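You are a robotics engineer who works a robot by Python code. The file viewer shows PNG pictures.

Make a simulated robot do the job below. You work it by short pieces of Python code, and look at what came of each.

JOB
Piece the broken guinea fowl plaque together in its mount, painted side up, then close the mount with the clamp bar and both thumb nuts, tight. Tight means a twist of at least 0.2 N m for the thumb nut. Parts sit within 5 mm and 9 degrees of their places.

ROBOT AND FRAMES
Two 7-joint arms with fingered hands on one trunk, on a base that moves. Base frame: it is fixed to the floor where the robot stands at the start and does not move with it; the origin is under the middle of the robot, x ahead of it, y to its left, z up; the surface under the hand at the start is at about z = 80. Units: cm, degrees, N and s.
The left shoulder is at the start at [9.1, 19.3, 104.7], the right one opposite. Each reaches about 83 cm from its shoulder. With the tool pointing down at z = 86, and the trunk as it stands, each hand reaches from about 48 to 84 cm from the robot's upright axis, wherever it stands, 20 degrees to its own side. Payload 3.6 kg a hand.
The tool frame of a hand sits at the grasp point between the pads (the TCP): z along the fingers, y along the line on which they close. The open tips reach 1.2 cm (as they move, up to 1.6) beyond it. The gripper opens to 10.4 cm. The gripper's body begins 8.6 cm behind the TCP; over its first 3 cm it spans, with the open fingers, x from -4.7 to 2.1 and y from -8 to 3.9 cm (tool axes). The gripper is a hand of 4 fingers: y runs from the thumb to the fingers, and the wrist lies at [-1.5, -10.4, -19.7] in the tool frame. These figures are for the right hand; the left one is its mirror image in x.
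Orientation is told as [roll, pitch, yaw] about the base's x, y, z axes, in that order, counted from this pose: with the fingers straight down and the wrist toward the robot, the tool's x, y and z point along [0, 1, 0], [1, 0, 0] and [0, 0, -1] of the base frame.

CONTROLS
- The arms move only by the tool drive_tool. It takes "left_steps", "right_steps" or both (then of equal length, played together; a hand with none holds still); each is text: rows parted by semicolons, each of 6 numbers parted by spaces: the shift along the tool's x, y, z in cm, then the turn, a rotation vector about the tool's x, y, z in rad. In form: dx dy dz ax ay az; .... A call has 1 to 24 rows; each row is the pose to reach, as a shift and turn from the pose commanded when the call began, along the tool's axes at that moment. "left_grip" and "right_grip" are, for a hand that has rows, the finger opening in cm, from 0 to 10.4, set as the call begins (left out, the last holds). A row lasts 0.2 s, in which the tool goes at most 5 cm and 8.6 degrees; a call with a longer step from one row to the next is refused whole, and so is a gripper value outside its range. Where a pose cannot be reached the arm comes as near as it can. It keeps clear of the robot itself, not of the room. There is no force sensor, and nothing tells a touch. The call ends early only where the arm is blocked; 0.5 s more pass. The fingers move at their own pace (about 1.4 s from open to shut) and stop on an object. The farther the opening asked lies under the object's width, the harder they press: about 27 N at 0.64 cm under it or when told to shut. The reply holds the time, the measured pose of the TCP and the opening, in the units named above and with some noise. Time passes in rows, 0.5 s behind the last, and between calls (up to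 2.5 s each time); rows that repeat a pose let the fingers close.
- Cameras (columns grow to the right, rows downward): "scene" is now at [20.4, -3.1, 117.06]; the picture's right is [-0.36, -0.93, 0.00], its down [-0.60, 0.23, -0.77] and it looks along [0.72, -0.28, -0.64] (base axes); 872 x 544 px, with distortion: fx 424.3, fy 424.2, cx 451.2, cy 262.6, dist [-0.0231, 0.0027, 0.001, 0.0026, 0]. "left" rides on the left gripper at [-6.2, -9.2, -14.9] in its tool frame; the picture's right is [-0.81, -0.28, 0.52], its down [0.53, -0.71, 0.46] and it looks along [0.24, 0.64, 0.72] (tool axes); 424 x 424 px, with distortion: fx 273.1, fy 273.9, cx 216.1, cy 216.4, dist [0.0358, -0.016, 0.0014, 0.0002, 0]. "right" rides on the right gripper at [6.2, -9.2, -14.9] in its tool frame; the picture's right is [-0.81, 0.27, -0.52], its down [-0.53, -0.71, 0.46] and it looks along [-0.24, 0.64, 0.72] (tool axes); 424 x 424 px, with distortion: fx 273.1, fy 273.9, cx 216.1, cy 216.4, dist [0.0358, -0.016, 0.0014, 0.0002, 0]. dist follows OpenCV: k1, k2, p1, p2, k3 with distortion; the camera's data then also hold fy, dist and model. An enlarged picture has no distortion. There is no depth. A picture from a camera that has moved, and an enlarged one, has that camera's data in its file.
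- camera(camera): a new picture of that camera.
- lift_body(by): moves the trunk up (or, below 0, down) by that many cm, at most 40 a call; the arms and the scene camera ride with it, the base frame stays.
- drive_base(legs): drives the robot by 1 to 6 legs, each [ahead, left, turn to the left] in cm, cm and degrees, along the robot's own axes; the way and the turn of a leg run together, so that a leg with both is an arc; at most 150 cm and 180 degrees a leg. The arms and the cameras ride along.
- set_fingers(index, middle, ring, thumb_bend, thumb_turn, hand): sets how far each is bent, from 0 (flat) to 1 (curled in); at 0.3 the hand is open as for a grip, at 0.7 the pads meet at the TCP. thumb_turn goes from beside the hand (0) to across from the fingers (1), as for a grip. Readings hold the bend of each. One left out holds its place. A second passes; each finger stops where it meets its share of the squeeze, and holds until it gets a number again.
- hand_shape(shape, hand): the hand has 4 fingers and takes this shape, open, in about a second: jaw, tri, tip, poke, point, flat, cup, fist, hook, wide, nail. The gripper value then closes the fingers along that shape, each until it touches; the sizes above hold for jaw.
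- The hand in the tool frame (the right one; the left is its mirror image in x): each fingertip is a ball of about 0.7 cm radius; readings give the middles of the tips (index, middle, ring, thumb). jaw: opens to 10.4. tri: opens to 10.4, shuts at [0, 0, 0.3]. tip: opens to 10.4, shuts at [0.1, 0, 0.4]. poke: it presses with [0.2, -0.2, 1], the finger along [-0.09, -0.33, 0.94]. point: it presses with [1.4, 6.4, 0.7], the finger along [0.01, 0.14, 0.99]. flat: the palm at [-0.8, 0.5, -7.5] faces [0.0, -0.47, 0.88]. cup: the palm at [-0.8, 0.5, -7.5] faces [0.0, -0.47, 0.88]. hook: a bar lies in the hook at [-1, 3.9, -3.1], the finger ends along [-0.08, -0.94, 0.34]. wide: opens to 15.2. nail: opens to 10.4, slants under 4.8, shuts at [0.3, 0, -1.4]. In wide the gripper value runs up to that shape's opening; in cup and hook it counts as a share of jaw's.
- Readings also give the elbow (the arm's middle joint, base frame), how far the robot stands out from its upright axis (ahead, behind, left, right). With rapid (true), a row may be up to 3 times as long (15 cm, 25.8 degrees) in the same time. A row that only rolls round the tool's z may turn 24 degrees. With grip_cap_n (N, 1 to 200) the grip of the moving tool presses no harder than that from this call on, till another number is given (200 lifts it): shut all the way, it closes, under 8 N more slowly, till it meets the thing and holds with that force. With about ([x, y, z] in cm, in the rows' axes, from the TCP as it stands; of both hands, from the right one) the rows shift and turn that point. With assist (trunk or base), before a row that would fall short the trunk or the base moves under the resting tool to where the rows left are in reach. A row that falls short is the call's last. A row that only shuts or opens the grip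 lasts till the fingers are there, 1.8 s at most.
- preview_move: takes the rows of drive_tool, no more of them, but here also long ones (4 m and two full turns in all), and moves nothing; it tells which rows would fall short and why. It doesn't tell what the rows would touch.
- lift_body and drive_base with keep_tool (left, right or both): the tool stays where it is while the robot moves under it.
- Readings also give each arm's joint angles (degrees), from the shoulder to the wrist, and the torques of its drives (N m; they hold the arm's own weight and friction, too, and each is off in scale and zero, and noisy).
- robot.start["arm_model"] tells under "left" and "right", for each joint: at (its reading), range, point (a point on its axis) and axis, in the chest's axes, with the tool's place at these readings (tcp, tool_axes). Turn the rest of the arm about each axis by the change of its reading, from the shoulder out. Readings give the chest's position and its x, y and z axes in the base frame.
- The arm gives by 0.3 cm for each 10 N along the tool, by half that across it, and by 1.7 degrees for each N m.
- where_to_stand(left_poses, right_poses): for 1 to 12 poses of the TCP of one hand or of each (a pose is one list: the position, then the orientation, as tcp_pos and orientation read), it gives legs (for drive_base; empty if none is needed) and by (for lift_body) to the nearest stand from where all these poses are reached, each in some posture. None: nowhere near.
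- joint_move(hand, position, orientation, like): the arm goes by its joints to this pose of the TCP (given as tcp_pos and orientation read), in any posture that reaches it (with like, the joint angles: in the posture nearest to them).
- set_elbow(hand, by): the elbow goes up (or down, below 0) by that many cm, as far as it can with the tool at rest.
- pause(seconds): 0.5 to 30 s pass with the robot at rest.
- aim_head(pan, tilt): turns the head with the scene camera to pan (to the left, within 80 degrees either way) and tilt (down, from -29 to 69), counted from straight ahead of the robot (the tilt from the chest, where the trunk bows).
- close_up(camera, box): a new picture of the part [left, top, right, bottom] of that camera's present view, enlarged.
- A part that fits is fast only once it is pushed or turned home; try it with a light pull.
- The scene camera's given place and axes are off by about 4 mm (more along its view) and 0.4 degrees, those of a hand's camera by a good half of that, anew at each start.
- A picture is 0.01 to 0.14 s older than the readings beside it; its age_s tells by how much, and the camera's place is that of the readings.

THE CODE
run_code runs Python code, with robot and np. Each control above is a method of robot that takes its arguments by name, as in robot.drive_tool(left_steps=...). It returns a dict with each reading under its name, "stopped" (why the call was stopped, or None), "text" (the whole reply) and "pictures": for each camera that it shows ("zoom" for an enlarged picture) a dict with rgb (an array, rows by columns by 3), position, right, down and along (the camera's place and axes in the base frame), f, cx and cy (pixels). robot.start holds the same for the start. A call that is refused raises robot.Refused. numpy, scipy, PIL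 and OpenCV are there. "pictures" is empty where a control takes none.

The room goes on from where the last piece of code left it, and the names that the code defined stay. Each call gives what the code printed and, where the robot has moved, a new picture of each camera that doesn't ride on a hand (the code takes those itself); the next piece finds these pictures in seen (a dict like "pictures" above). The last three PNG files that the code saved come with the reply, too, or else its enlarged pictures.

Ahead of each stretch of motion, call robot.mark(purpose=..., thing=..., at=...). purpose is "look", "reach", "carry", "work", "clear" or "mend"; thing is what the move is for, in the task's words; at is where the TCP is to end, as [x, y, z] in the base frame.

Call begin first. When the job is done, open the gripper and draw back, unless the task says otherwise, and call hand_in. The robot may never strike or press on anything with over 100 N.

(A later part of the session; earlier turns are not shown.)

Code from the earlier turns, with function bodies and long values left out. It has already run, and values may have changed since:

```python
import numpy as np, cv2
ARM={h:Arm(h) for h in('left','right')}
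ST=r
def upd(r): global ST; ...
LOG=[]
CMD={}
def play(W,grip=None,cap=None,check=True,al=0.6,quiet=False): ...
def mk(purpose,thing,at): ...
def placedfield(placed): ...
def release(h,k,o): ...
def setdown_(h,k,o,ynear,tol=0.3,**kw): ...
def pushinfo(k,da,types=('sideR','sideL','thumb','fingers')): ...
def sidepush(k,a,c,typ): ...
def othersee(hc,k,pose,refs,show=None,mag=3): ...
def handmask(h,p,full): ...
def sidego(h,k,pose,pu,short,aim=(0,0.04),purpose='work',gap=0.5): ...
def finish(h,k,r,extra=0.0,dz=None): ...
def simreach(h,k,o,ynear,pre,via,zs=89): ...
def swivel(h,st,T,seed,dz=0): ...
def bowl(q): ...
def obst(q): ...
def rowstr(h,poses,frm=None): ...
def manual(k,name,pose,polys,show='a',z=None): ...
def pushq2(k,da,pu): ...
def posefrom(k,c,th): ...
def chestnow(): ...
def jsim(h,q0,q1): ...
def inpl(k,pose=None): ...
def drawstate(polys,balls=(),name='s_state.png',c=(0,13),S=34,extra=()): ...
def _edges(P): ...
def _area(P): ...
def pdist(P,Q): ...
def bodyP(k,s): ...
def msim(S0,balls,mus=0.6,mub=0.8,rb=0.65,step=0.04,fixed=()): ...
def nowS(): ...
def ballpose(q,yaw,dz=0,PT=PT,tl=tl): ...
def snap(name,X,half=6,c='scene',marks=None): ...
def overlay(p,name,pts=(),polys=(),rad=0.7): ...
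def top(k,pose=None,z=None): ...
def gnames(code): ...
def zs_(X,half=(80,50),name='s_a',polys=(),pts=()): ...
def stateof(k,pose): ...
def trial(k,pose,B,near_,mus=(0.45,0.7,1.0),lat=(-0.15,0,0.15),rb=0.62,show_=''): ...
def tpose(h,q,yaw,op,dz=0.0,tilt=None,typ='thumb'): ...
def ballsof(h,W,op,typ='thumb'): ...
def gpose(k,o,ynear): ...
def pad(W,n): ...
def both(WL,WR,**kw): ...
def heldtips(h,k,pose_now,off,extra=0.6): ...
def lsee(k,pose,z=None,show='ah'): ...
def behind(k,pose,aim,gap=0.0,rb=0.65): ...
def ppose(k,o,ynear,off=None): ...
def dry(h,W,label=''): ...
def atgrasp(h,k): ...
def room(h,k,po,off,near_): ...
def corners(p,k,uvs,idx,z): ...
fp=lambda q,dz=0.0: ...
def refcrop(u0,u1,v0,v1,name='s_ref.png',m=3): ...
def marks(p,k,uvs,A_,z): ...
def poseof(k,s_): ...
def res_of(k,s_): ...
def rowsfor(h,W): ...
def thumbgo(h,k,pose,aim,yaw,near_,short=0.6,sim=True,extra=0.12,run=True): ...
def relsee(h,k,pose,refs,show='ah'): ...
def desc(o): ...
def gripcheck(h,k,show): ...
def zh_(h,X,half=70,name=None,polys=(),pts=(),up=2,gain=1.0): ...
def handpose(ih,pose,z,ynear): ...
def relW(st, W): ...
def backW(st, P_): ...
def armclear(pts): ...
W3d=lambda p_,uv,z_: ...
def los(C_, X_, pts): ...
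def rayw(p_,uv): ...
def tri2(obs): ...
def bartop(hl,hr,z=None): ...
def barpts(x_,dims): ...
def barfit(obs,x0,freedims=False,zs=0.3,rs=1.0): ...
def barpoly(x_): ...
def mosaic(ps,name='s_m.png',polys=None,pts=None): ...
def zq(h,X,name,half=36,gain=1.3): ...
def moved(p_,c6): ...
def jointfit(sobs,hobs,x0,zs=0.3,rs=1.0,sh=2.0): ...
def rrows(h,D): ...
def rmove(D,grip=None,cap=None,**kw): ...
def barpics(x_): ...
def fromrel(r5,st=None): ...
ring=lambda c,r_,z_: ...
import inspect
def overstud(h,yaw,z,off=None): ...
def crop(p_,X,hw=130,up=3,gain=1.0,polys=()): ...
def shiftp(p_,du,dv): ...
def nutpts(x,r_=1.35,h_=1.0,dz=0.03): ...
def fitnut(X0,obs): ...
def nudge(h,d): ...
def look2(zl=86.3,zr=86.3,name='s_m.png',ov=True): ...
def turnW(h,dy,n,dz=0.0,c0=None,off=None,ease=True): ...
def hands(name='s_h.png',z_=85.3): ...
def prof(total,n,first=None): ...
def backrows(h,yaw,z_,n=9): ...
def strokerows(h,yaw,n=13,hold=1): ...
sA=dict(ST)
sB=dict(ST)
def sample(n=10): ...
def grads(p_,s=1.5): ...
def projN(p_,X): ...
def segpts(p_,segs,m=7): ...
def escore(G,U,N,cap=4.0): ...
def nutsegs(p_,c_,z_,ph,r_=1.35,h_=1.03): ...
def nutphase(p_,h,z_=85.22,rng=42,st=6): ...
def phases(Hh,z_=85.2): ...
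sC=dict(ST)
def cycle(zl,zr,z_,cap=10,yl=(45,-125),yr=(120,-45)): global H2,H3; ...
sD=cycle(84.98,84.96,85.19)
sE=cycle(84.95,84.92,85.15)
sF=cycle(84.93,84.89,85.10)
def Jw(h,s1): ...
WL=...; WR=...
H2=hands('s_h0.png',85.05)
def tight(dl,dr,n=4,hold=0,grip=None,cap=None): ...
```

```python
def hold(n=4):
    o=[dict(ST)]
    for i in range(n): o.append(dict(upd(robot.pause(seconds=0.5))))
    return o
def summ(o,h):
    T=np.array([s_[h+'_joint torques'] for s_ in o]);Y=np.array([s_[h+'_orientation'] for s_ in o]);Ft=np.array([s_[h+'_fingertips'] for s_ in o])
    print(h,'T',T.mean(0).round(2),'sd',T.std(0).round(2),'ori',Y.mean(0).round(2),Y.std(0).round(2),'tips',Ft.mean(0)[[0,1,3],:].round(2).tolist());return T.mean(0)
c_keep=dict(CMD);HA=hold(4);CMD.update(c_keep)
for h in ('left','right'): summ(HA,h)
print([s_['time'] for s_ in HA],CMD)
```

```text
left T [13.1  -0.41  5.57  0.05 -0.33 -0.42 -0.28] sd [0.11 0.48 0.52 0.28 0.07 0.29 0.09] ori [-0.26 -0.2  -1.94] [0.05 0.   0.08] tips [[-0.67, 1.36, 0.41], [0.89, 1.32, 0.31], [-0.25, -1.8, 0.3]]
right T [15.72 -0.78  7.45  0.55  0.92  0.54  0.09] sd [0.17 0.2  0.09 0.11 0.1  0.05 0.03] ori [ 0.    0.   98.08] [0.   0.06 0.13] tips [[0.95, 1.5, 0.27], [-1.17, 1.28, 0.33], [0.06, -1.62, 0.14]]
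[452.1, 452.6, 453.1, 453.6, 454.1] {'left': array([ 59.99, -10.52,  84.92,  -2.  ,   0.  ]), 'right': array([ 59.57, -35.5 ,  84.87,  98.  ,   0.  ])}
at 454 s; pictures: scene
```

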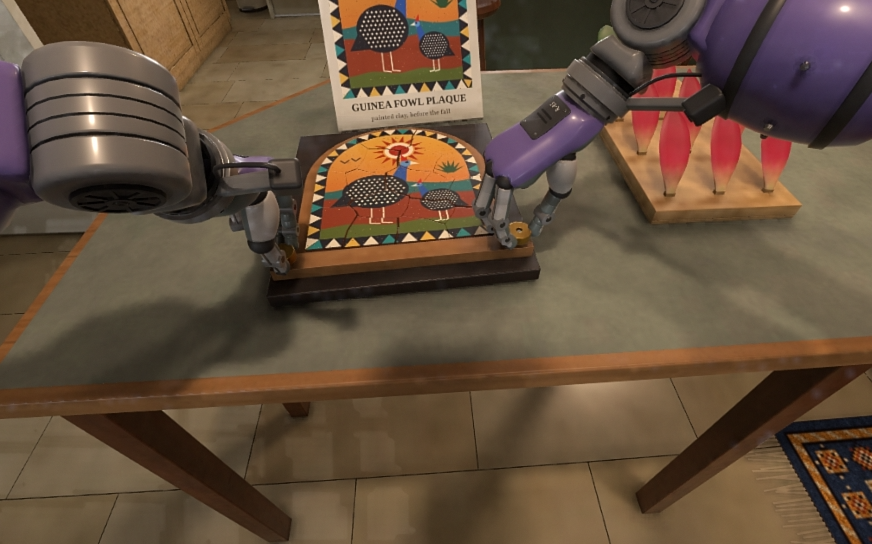

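```python
for s_ in HA: print(s_['left_joint torques'],s_['right_joint torques'],s_['left_opening'],s_['right_opening'])
sT2,HT2=tight(-25,-25,n=5)
```

```text
[13.1, -0.41, 6.58, 0.24, -0.34, -0.01, -0.15] [15.67, -0.42, 7.42, 0.55, 1.12, 0.44, 0.14] 1.5 1.67
[13.08, -1.12, 5.35, 0.35, -0.23, -0.27, -0.19] [15.61, -0.8, 7.34, 0.61, 0.88, 0.54, 0.07] 1.5 1.75
[13.11, -0.58, 5.47, 0.05, -0.29, -0.36, -0.29] [15.73, -0.8, 7.38, 0.65, 0.85, 0.56, 0.1] 1.5 1.75
[13.27, -0.31, 5.13, 0.05, -0.42, -0.67, -0.37] [16.03, -0.82, 7.49, 0.61, 0.83, 0.57, 0.07] 1.43 1.75
[12.93, 0.37, 5.3, -0.46, -0.38, -0.81, -0.38] [15.54, -1.04, 7.61, 0.34, 0.91, 0.57, 0.05] 1.44 1.67
t=455.6 left rows 5 at [ 59.91 -10.67  84.97 -26.9   -0.2 ] err [-0.08 -0.15  0.05  0.1  -0.2 ] open 1.45
t=455.6 right rows 5 at [ 59.43 -35.47  84.96  73.5   -0.  ] err [-0.14  0.03  0.09  0.5  -0.  ] open 1.62
left [[-0.68, 1.28, 0.39], [0.85, 1.39, 0.41], [2.59, -0.54, -6.62], [0.02, -1.78, 0.19]] [13.91, 2.2, 5.68, -2.39, -1.3, -0.84, -0.54] [0.65, 0.65, 1.0, 0.61, 1.0]
right [[0.9, 1.41, 0.22], [-1.14, 1.35, 0.42], [-2.55, -0.48, -6.52], [-0.45, -1.61, 0.21]] [15.51, 1.04, 8.48, -1.45, -0.27, 1.25, -0.01] [0.66, 0.65, 1.0, 0.62, 1.0]
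phase [(14.0, 0.52), (21.9, 0.59)]
at 456 s; pictures: scene, s_h1.png, s_m.png
```

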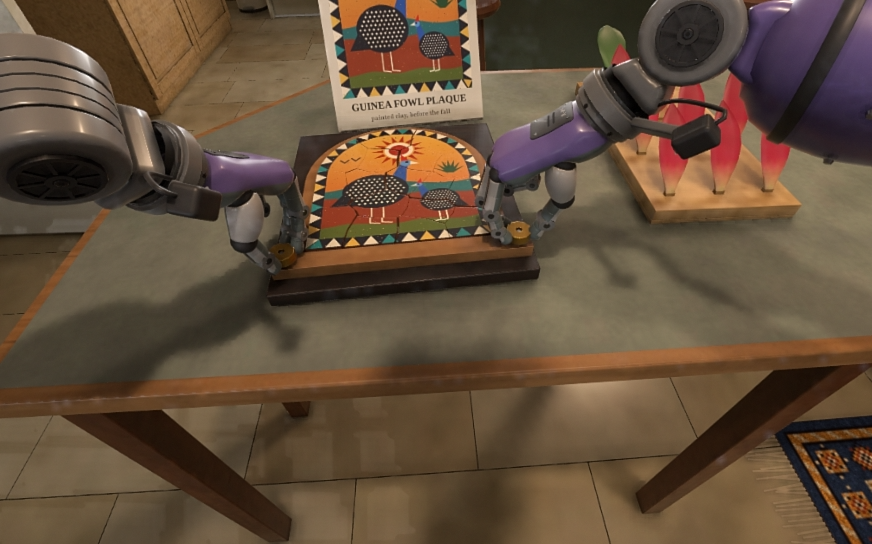

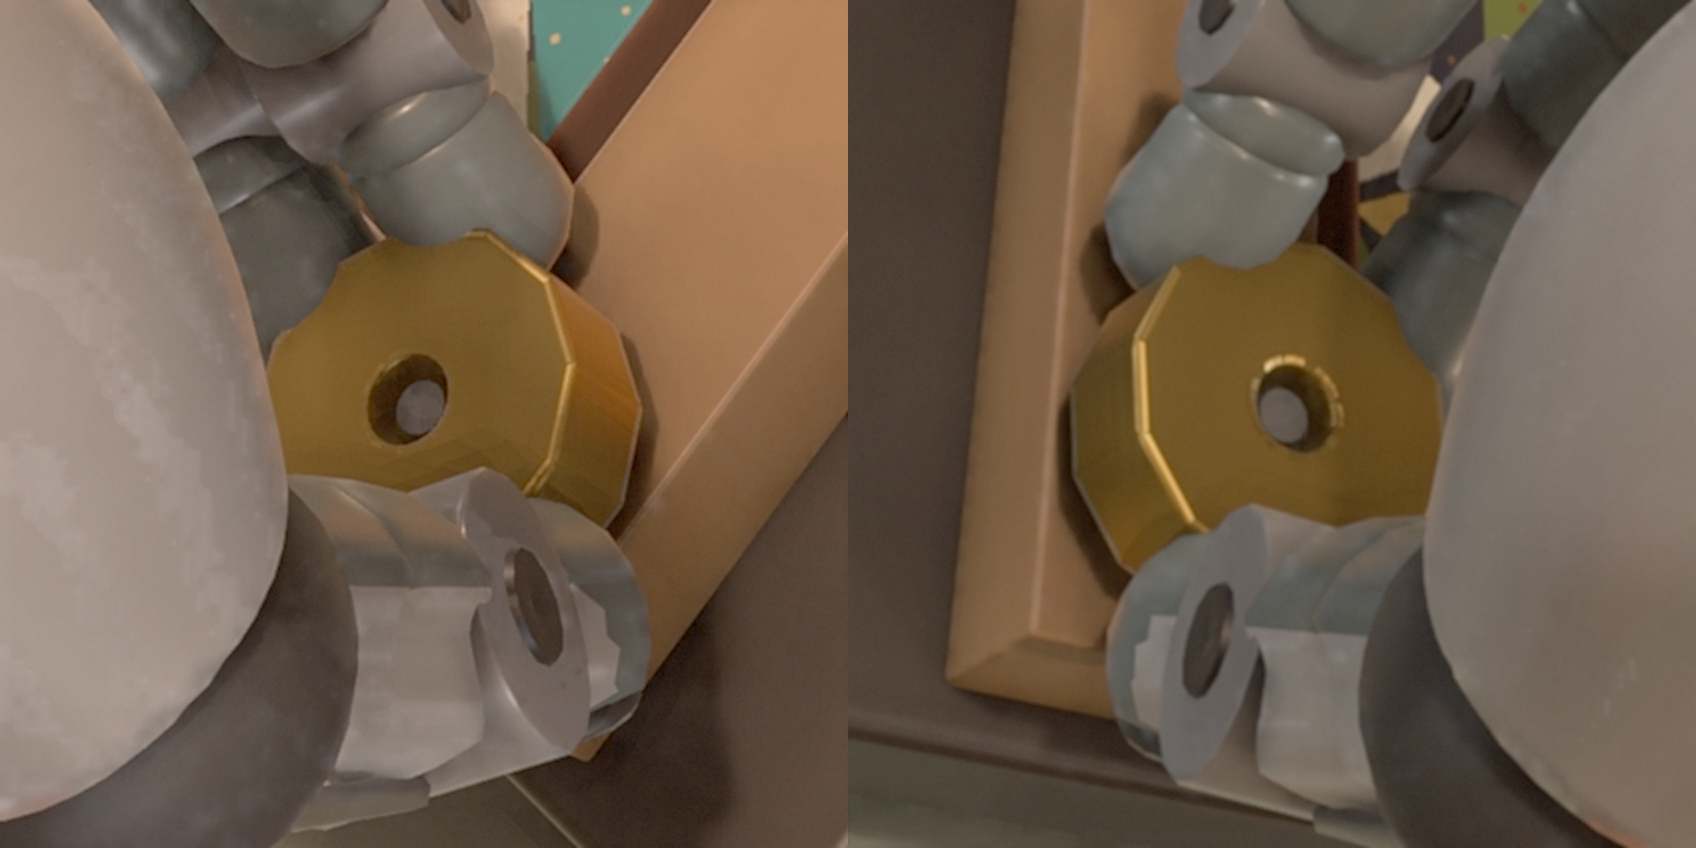

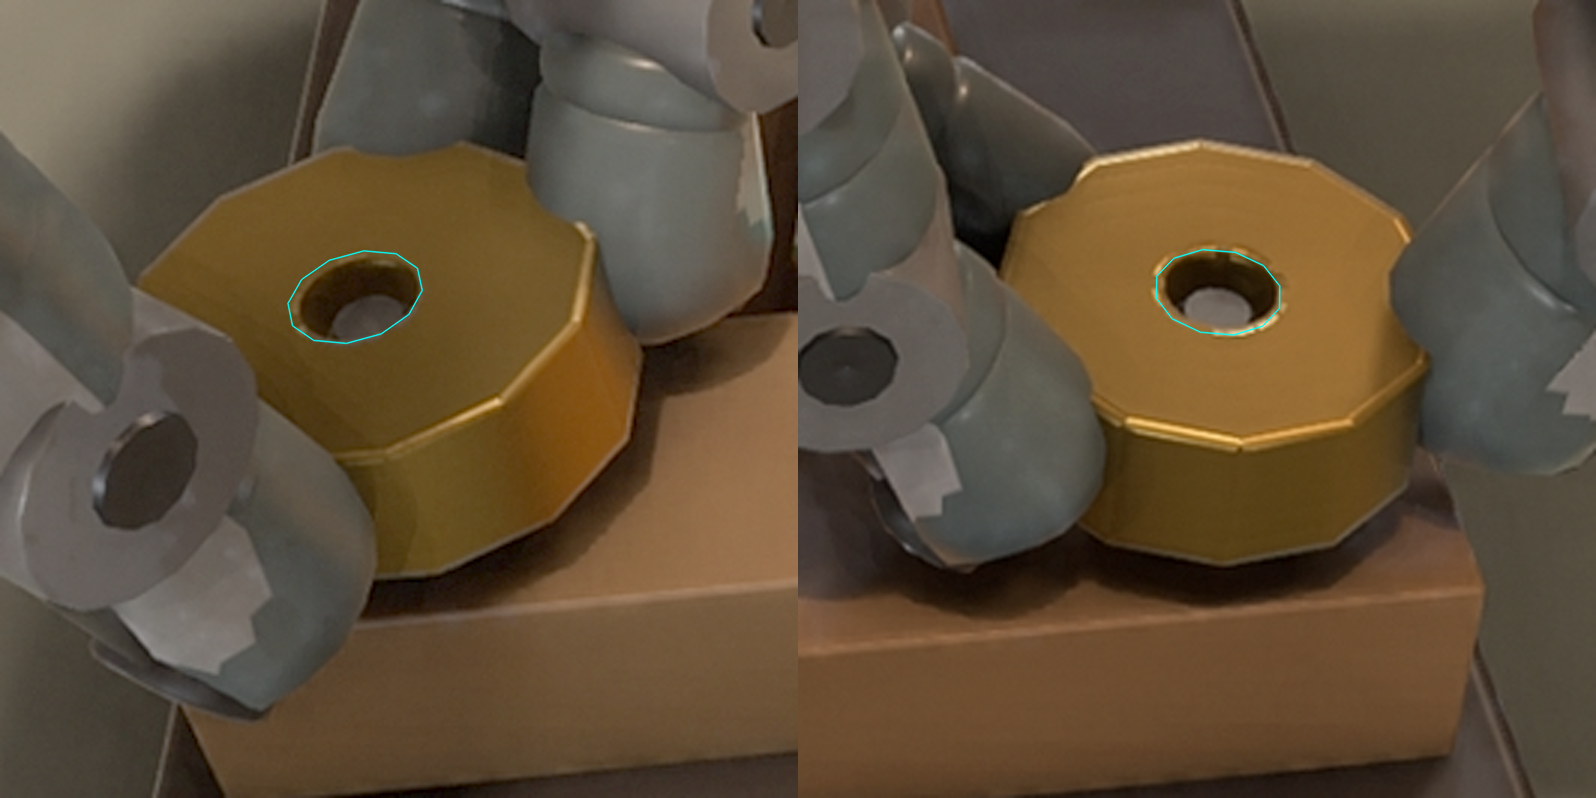

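```python
def twist(h,s_):
    q=np.radians(s_[h+'_joint angles']);p,R,pts,J=ARM[h].jac(q);J=J[0].copy();Rt=R[0] if R.ndim==3 else R
    # weights on J5..J7 that cancel a force at the TCP
    A=J[:3,4:];u,sv,vt=np.linalg.svd(A);w=vt[-1];m=Rt.T@(J[3:,4:]@w);w=w/m[2];m=m/m[2]
    return w@np.array(s_[h+'_joint torques'])[4:],w,m,sv[-1]
L_=[s_ for s_ in LOG if s_.get('time',0)>380]
for s_ in L_+HA[1:]:
    print(s_['time'],*[f"{h[0]} yaw {s_[h+'_orientation'][2]:7.1f} op {s_[h+'_opening']:.2f} tw {twist(h,s_)[0]:6.2f} w {twist(h,s_)[1].round(2)}" for h in ('left','right')])
print(twist('left',ST)[2:],twist('right',ST)[2:])
```

```text
382.2 l yaw   -20.4 op 1.63 tw   0.09 w [-0.05  0.19 -1.12] r yaw    59.6 op 1.89 tw   0.03 w [-0.17  0.09  1.12]
388.1 l yaw    64.9 op 1.63 tw   0.14 w [-0.19  0.06 -1.16] r yaw   105.0 op 1.89 tw  -0.01 w [-0.15  0.13  1.13]
389.4 l yaw    64.9 op 1.63 tw   0.18 w [-0.19  0.05 -1.16] r yaw   105.0 op 1.89 tw  -0.01 w [-0.14  0.13  1.14]
390.3 l yaw    64.9 op 1.63 tw   0.04 w [-0.19  0.05 -1.16] r yaw   105.0 op 1.89 tw  -0.05 w [-0.14  0.13  1.14]
390.9 l yaw    64.9 op 1.63 tw   0.03 w [-0.19  0.05 -1.15] r yaw   105.0 op 1.87 tw  -0.03 w [-0.14  0.13  1.14]
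391.7 l yaw    64.9 op 1.64 tw   0.24 w [-0.19  0.05 -1.15] r yaw   105.0 op 1.87 tw  -0.07 w [-0.14  0.13  1.14]
396.2 l yaw   -94.7 op 1.63 tw   0.16 w [ 0.17 -0.12 -1.2 ] r yaw   -45.1 op 1.93 tw  -0.07 w [ 0.16 -0.12  1.17]
400.2 l yaw    45.0 op 3.86 tw   0.14 w [-0.17  0.1  -1.14] r yaw   120.1 op 3.90 tw   0.06 w [-0.1   0.17  1.12]
404.6 l yaw  -125.2 op 1.72 tw   0.13 w [ 0.08 -0.18 -1.12] r yaw   -45.0 op 1.91 tw  -0.00 w [ 0.16 -0.11  1.16]
408.7 l yaw    45.0 op 3.82 tw   0.00 w [-0.17  0.1  -1.13] r yaw   120.4 op 3.90 tw   0.04 w [-0.09  0.17  1.13]
412.6 l yaw  -125.0 op 1.62 tw   0.19 w [ 0.07 -0.18 -1.13] r yaw   -44.9 op 1.91 tw   0.06 w [ 0.17 -0.11  1.16]
416.5 l yaw    45.2 op 3.68 tw   0.22 w [-0.17  0.1  -1.13] r yaw   120.5 op 3.75 tw   0.01 w [-0.09  0.17  1.12]
420.6 l yaw  -125.3 op 1.63 tw   0.22 w [ 0.07 -0.18 -1.12] r yaw   -44.9 op 1.81 tw  -0.03 w [ 0.16 -0.11  1.16]
424.7 l yaw    45.1 op 3.84 tw   0.26 w [-0.17  0.1  -1.14] r yaw   120.2 op 3.81 tw   0.01 w [-0.1   0.17  1.12]
428.8 l yaw  -125.0 op 1.95 tw   0.12 w [ 0.08 -0.18 -1.13] r yaw   -45.1 op 1.78 tw   0.05 w [ 0.17 -0.11  1.16]
432.8 l yaw    44.9 op 3.87 tw   0.12 w [-0.17  0.1  -1.14] r yaw   120.3 op 3.55 tw  -0.01 w [-0.1   0.17  1.12]
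437.2 l yaw  -125.0 op 2.02 tw   0.15 w [ 0.08 -0.18 -1.12] r yaw   -44.7 op 1.65 tw  -0.04 w [ 0.17 -0.11  1.16]
441.1 l yaw    45.2 op 3.83 tw   0.17 w [-0.17  0.1  -1.13] r yaw   120.4 op 3.79 tw   0.01 w [-0.1   0.17  1.12]
445.6 l yaw  -124.6 op 1.68 tw   0.29 w [ 0.08 -0.18 -1.13] r yaw   -44.8 op 1.66 tw   0.09 w [ 0.17 -0.11  1.16]
449.2 l yaw    19.9 op 3.91 tw   0.18 w [-0.12  0.15 -1.1 ] r yaw   120.1 op 3.90 tw  -0.04 w [-0.1   0.17  1.12]
452.1 l yaw    -2.1 op 1.50 tw   0.18 w [-0.06  0.19 -1.1 ] r yaw    97.9 op 1.67 tw   0.04 w [-0.16  0.12  1.17]
455.6 l yaw   -26.9 op 1.45 tw   0.38 w [ 0.07  0.19 -1.16] r yaw    73.5 op 1.62 tw   0.09 w [-0.23  0.03  1.25]
452.6 l yaw    -1.9 op 1.50 tw   0.17 w [-0.06  0.19 -1.1 ] r yaw    98.0 op 1.75 tw   0.01 w [-0.16  0.12  1.17]
453.1 l yaw    -1.9 op 1.50 tw   0.27 w [-0.06  0.19 -1.1 ] r yaw    98.1 op 1.75 tw   0.05 w [-0.16  0.12  1.17]
453.6 l yaw    -1.9 op 1.43 tw   0.31 w [-0.06  0.19 -1.1 ] r yaw    98.3 op 1.75 tw   0.02 w [-0.16  0.12  1.17]
454.1 l yaw    -1.9 op 1.44 tw   0.29 w [-0.06  0.19 -1.1 ] r yaw    98.1 op 1.67 tw  -0.02 w [-0.16  0.12  1.17]
(array([-0.0761587 ,  0.52947496,  1.        ]), np.float64(2.338034381569538e-06)) (array([0.07591279, 0.5294302 , 1.        ]), np.float64(4.569398412771064e-05))
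at 456 s; pictures: none, as the robot has not moved
```

```python
BASE={'left':0.155,'right':-0.005}
def hold(n=4):
    ck=dict(CMD);o=[dict(ST)]
    for i in range(n): o.append(dict(upd(robot.pause(seconds=0.5))))
    CMD.update(ck);return o
def rep(o,hs=('left','right')):
    for h in hs:
        tw=np.array([twist(h,s_)[0]-BASE[h] for s_ in o]);Ft=np.array([s_[h+'_fingertips'] for s_ in o])
        print(h,'twist',tw.round(2),'mean',tw.mean().round(2),'yaw lag',(np.mean([s_[h+'_orientation'][2] for s_ in o])-CMD[h][3]).round(2),'tips',Ft.mean(0)[[0,1,3],:].round(2).tolist())
HB=hold(4);rep(HB)
for s_ in HB: print(s_['left_joint torques'],s_['right_joint torques'],np.array(s_['left_fingertips'])[[0,1,3],0],np.array(s_['right_fingertips'])[[0,1,3],0])
Hh=hands('s_h1.png',85.05);print('phase',phases(Hh,85.05))
```

```text
left twist [0.22 0.18 0.24 0.25 0.22] mean 0.22 yaw lag 0.16 tips [[-0.68, 1.28, 0.39], [0.85, 1.39, 0.41], [0.06, -1.84, 0.26]]
right twist [0.09 0.14 0.08 0.19 0.18] mean 0.14 yaw lag 0.38 tips [[0.88, 1.45, 0.26], [-0.94, 1.4, 0.38], [-0.2, -1.6, 0.17]]
[13.91, 2.2, 5.68, -2.39, -1.3, -0.84, -0.54] [15.51, 1.04, 8.48, -1.45, -0.27, 1.25, -0.01] [-0.68  0.85  0.02] [ 0.9  -1.14 -0.45]
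[13.86, 1.99, 6.05, -2.18, -1.3, -0.84, -0.5] [15.14, 0.59, 8.04, -1.42, -0.24, 1.14, 0.04] [-0.68  0.85  0.02] [ 0.9  -1.14 -0.33]
[14.67, 2.15, 5.98, -2.81, -1.34, -0.98, -0.58] [15.12, 0.26, 7.76, -0.55, 0.16, 0.49, 0.08] [-0.68  0.85  0.09] [ 0.9  -0.98 -0.22]
[14.58, 2.04, 5.88, -2.89, -1.43, -0.88, -0.58] [14.6, 0.82, 6.89, 0.44, 0.5, 0.17, 0.24] [-0.68  0.85  0.09] [ 0.85 -0.72 -0.01]
[14.42, 1.8, 5.87, -3.02, -1.5, -1.0, -0.57] [14.15, 0.39, 7.07, 0.31, 0.48, -0.06, 0.23] [-0.68  0.85  0.09] [ 0.85 -0.72 -0.01]
phase [(13.8, 0.53), (21.3, 0.59)]
at 458 s; pictures: scene, s_h1.png
```

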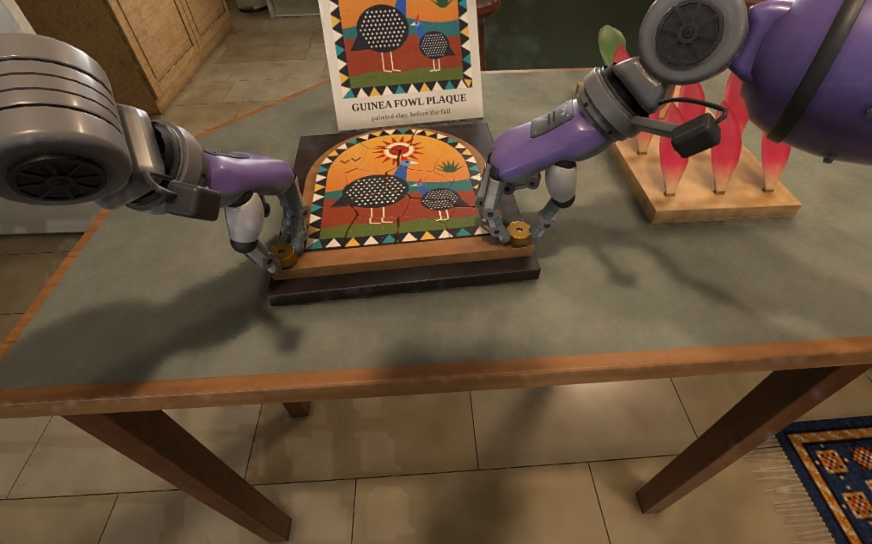

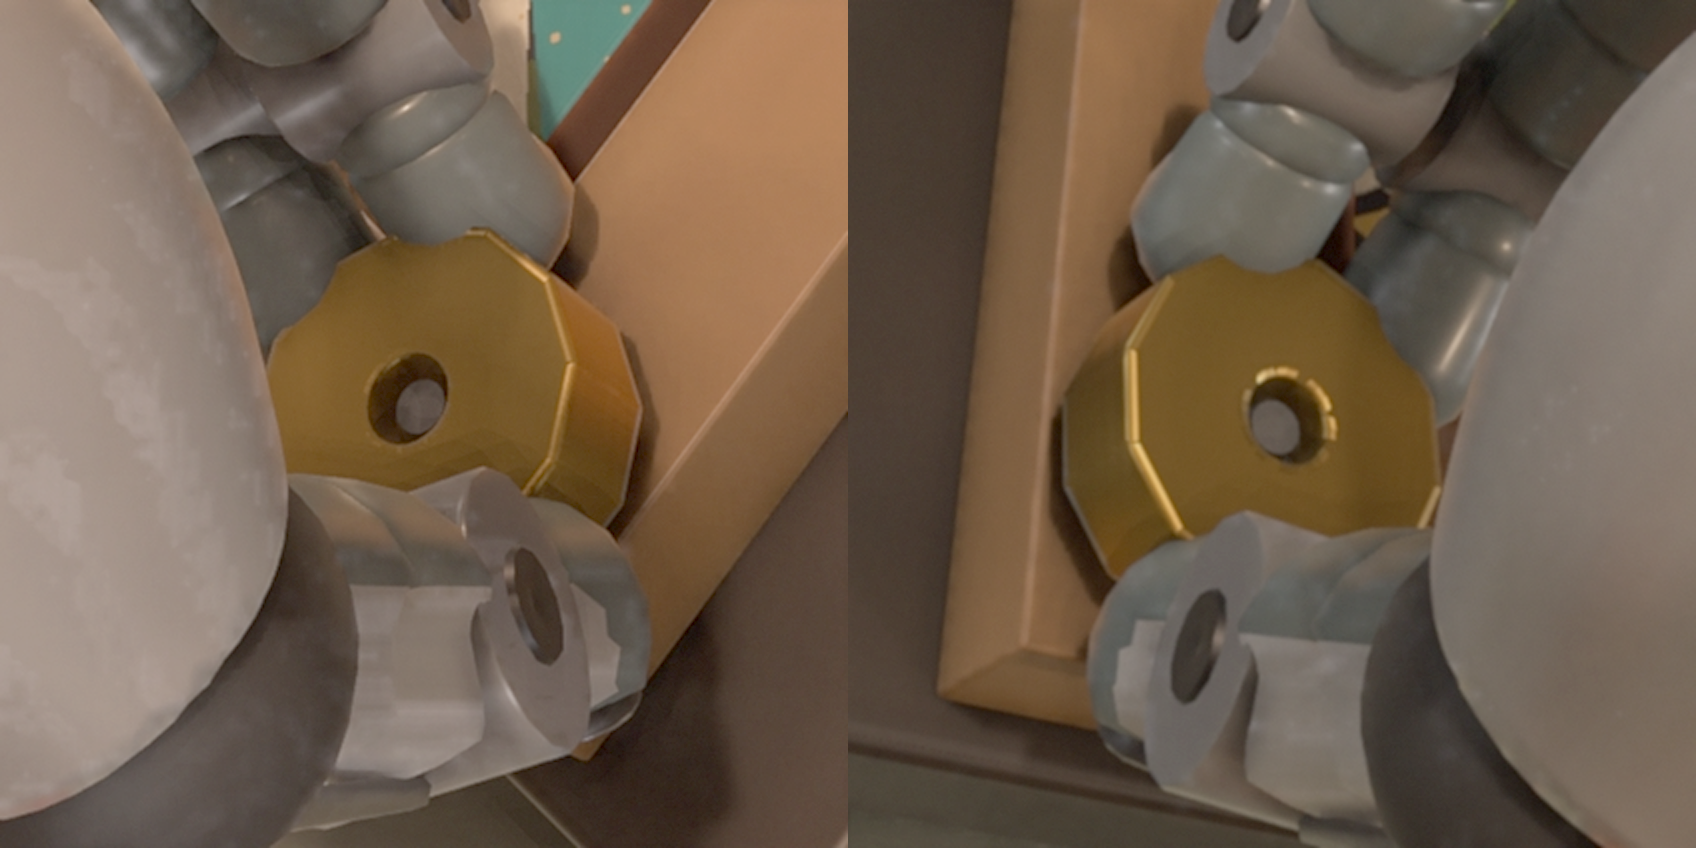

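```python
def step(dl,dr,n=5,nh=3,pics=True):
    W={}
    for h,d in (('left',dl),('right',dr)):
        if d is None: continue
        c0=CMD[h].copy();W[h]=np.array([np.r_[c0[:3],c0[3]+a,0] for a in np.linspace(0,d,n+1)[1:]])
    mk('work','thumb nuts',list(W.values())[-1][-1][:3]);r=play(W,al=0,quiet=True)
    o=hold(nh);rep(o)
    for s_ in o: print(s_['left_joint torques'],s_['right_joint torques'],np.array(s_['left_fingertips'])[[0,1,3],0],np.array(s_['right_fingertips'])[[0,1,3],0])
    if pics:
        Hh=hands('s_h1.png',85.05);print('phase',phases(Hh,85.05));look2(85.05,85.05)
    return o
HC=step(-15,-15)
```

```text
left twist [0.27 0.26 0.28 0.33] mean 0.28 yaw lag 0.6 tips [[-0.48, 1.3, 0.44], [0.85, 1.39, 0.41], [0.09, -1.88, 0.31]]
right twist [0.22 0.18 0.19 0.21] mean 0.2 yaw lag 0.5 tips [[0.84, 1.52, 0.35], [-0.72, 1.45, 0.32], [0.12, -1.61, 0.18]]
[13.66, 0.09, 6.8, -2.07, -1.09, 0.09, -0.49] [13.04, 1.52, 6.56, -0.38, -0.06, -0.17, 0.15] [-0.48  0.85  0.09] [ 0.84 -0.72 -0.01]
[13.76, 0.5, 6.0, -1.85, -1.02, 0.11, -0.47] [13.29, 1.31, 6.7, -0.19, 0.07, -0.2, 0.14] [-0.48  0.85  0.09] [ 0.84 -0.72 -0.01]
[14.03, 0.52, 6.15, -1.29, -1.06, 0.19, -0.48] [13.56, 0.91, 6.55, -0.34, 0.15, -0.27, 0.16] [-0.48  0.85  0.09] [ 0.84 -0.72  0.24]
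[13.57, 0.0, 6.34, -2.02, -1.01, 0.05, -0.53] [13.33, 1.18, 6.6, 0.02, 0.19, -0.24, 0.19] [-0.48  0.85  0.09] [ 0.84 -0.72  0.24]
phase [(0.5, 0.54), (4.7, 0.55)]
at 460 s; pictures: scene, s_h1.png, s_m.png
```

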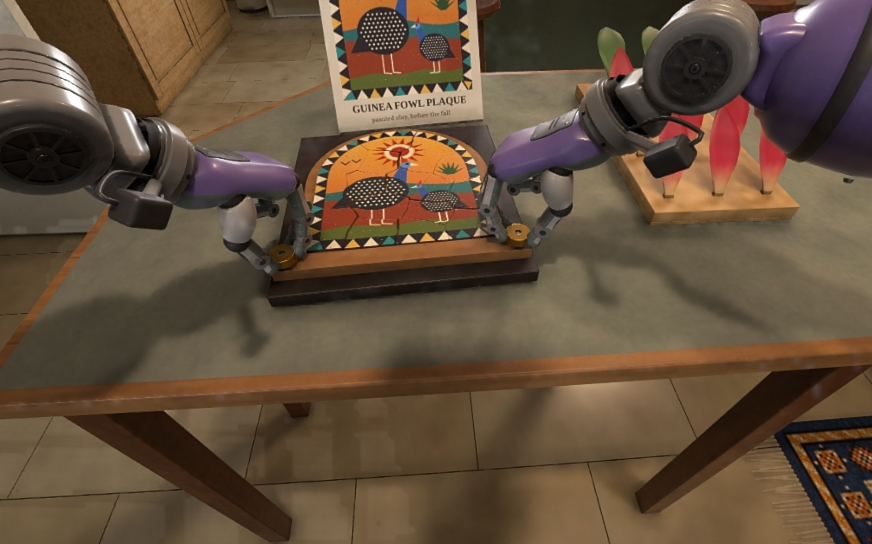

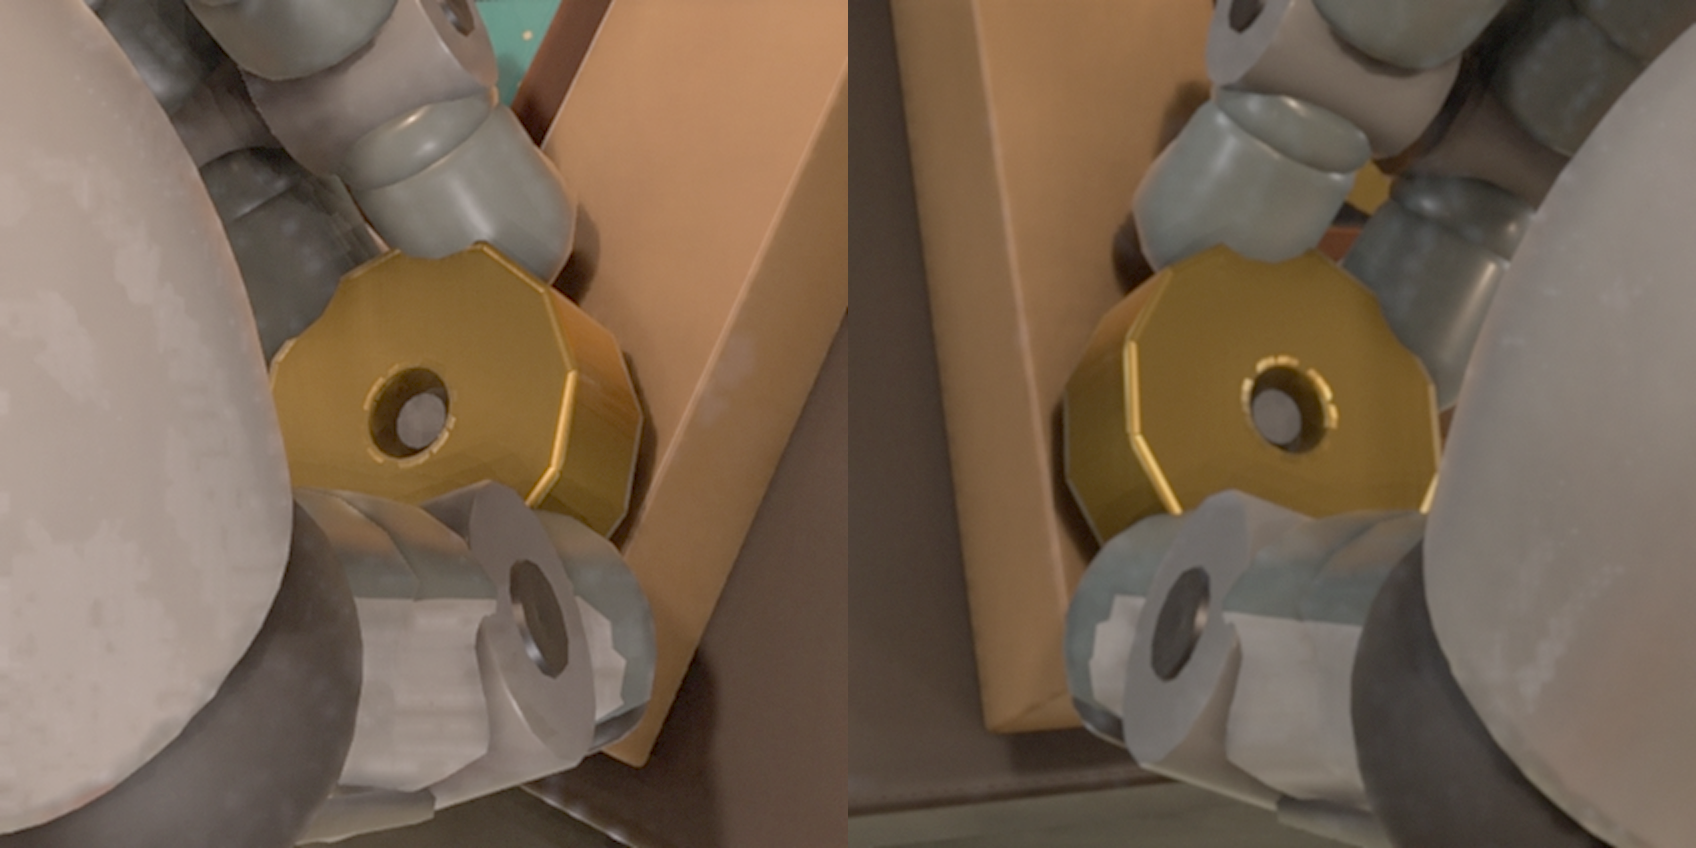

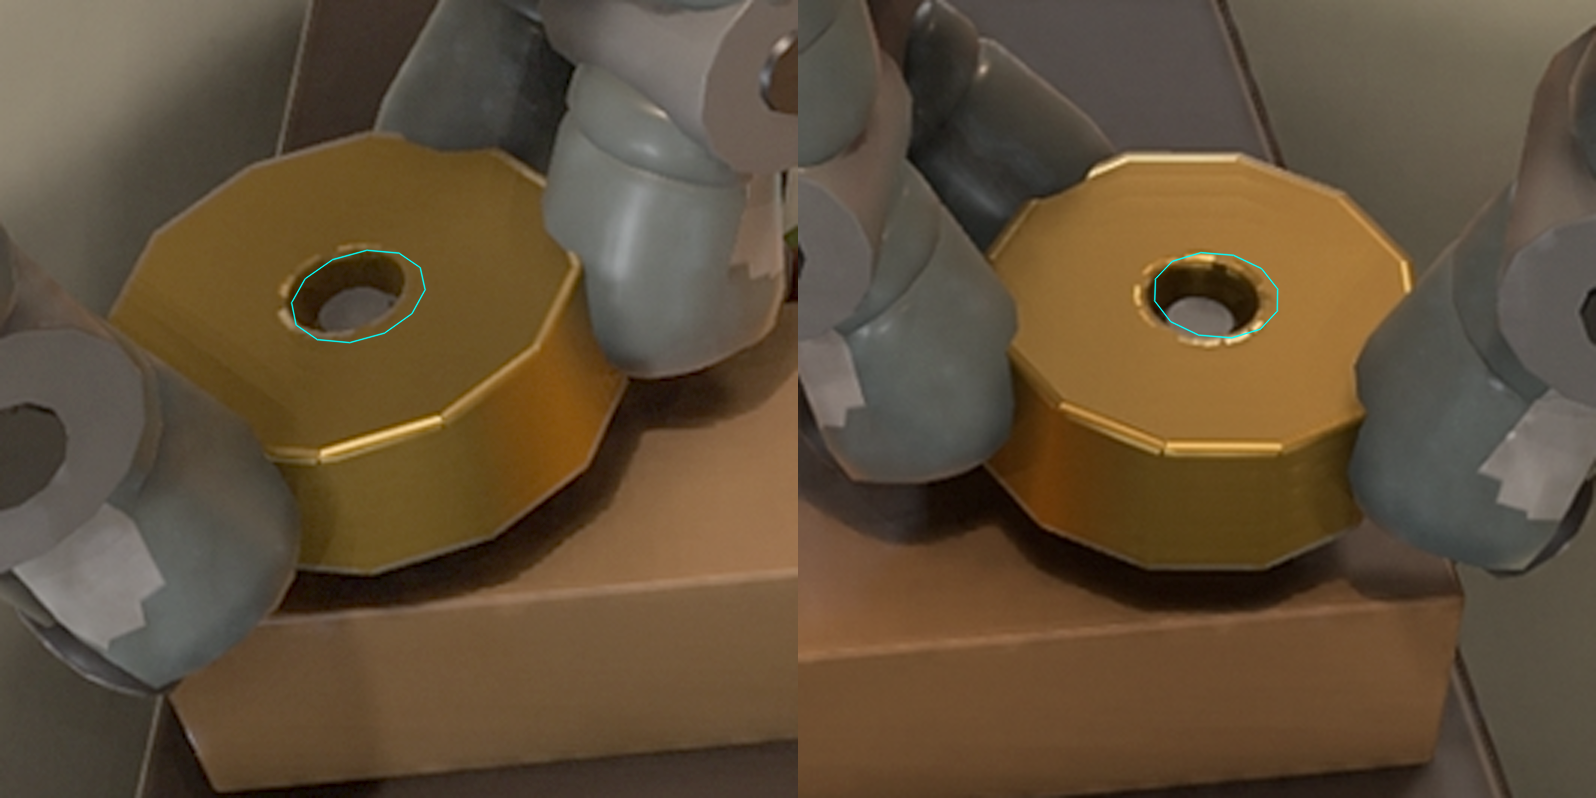

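```python
HD=step(-8,-16)
```

```text
left twist [0.3  0.29 0.35 0.28] mean 0.3 yaw lag 0.48 tips [[-0.61, 1.21, 0.4], [0.86, 1.4, 0.42], [-0.0, -1.9, 0.22]]
right twist [0.21 0.24 0.24 0.22] mean 0.23 yaw lag 0.85 tips [[0.84, 1.52, 0.35], [-0.71, 1.57, 0.39], [0.24, -1.63, 0.21]]
[13.3, 0.42, 6.44, -1.68, -1.05, 0.1, -0.54] [13.41, -0.03, 7.15, -0.29, 0.12, 0.12, 0.2] [-0.48  0.85 -0.03] [ 0.84 -0.71  0.24]
[14.16, 0.5, 6.26, -1.96, -1.09, 0.16, -0.53] [13.1, -0.23, 6.89, -0.15, 0.07, 0.2, 0.22] [-0.48  0.85 -0.03] [ 0.84 -0.71  0.24]
[13.39, 0.25, 6.0, -1.93, -1.11, 0.16, -0.58] [13.46, 0.3, 6.84, 0.06, -0.03, 0.24, 0.21] [-0.48  0.85 -0.03] [ 0.84 -0.71  0.24]
[14.02, 1.1, 6.61, -3.31, -1.59, 0.41, -0.6] [13.24, 0.38, 7.0, -0.09, 0.05, 0.25, 0.21] [-1.    0.89  0.08] [ 0.84 -0.71  0.24]
phase [(22.8, 0.57), (21.6, 0.56)]
at 463 s; pictures: scene, s_h1.png, s_m.png
```

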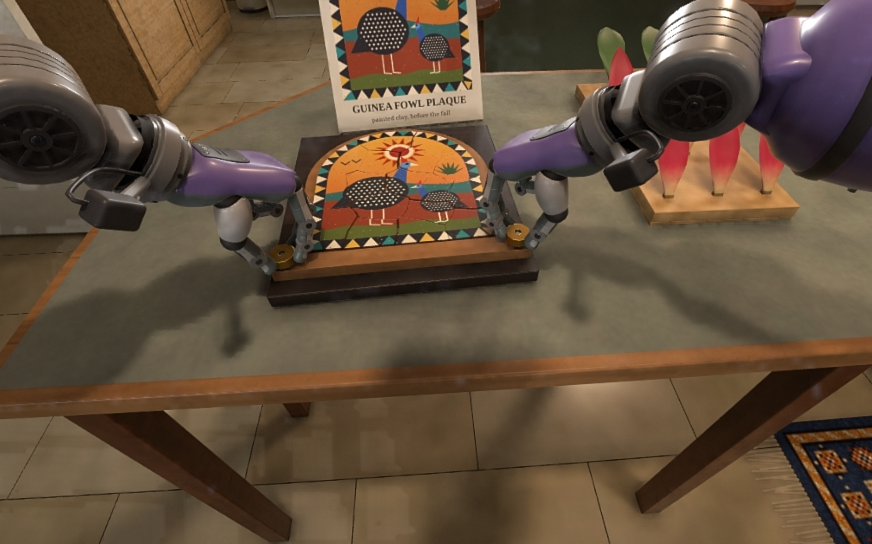

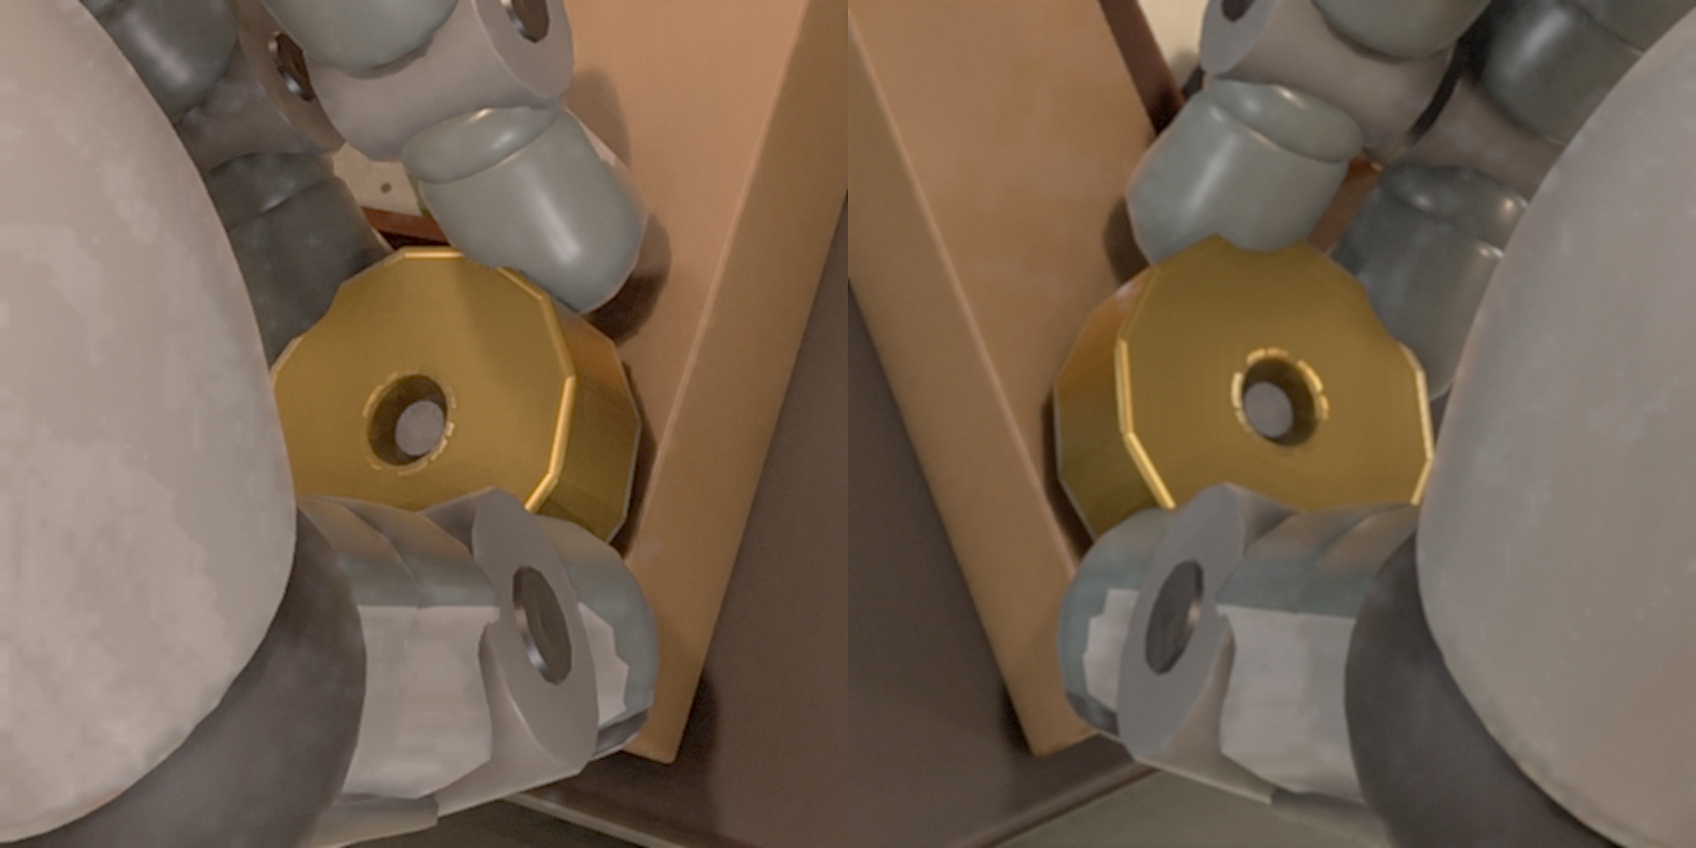

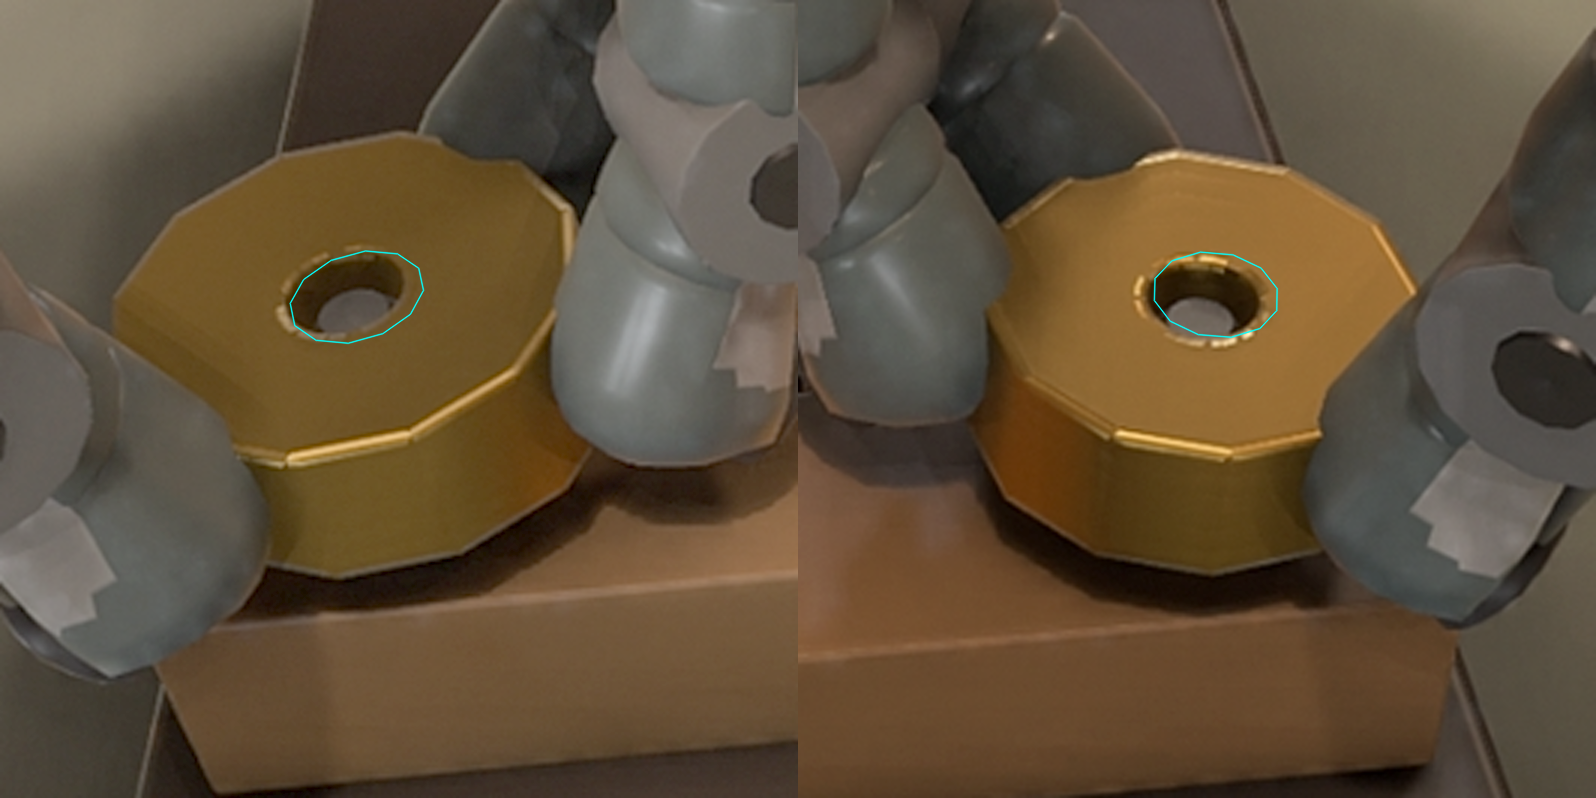

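```python
HE=step(-10,-24,n=8,nh=2)
```

```text
left twist [0.3  0.24 0.3 ] mean 0.28 yaw lag 0.23 tips [[-0.99, 0.9, 0.27], [1.09, 1.41, 0.44], [-0.02, -1.69, 0.22]]
right twist [0.35 0.19 0.29] mean 0.28 yaw lag 0.4 tips [[0.74, 1.61, 0.29], [-0.79, 1.42, 0.39], [-0.05, -1.6, 0.18]]
[15.21, -0.69, 7.72, -3.3, -1.2, 1.59, -0.54] [13.29, -0.02, 7.39, 0.15, -0.5, 0.17, 0.32] [-0.92  1.09 -0.02] [ 0.71 -0.71 -0.14]
[15.79, -0.31, 7.71, -2.87, -1.14, 1.59, -0.48] [13.99, 0.0, 7.47, 0.19, -0.29, 0.5, 0.24] [-1.03  1.09 -0.02] [ 0.76 -0.72  0.  ]
[15.87, -0.43, 7.51, -2.7, -1.13, 1.65, -0.52] [13.73, -0.39, 7.71, 0.45, -0.32, 0.66, 0.35] [-1.03  1.09 -0.02] [ 0.76 -0.94  0.  ]
phase [(22.4, 0.46), (13.0, 0.62)]
at 467 s; pictures: scene, s_h1.png, s_m.png
```

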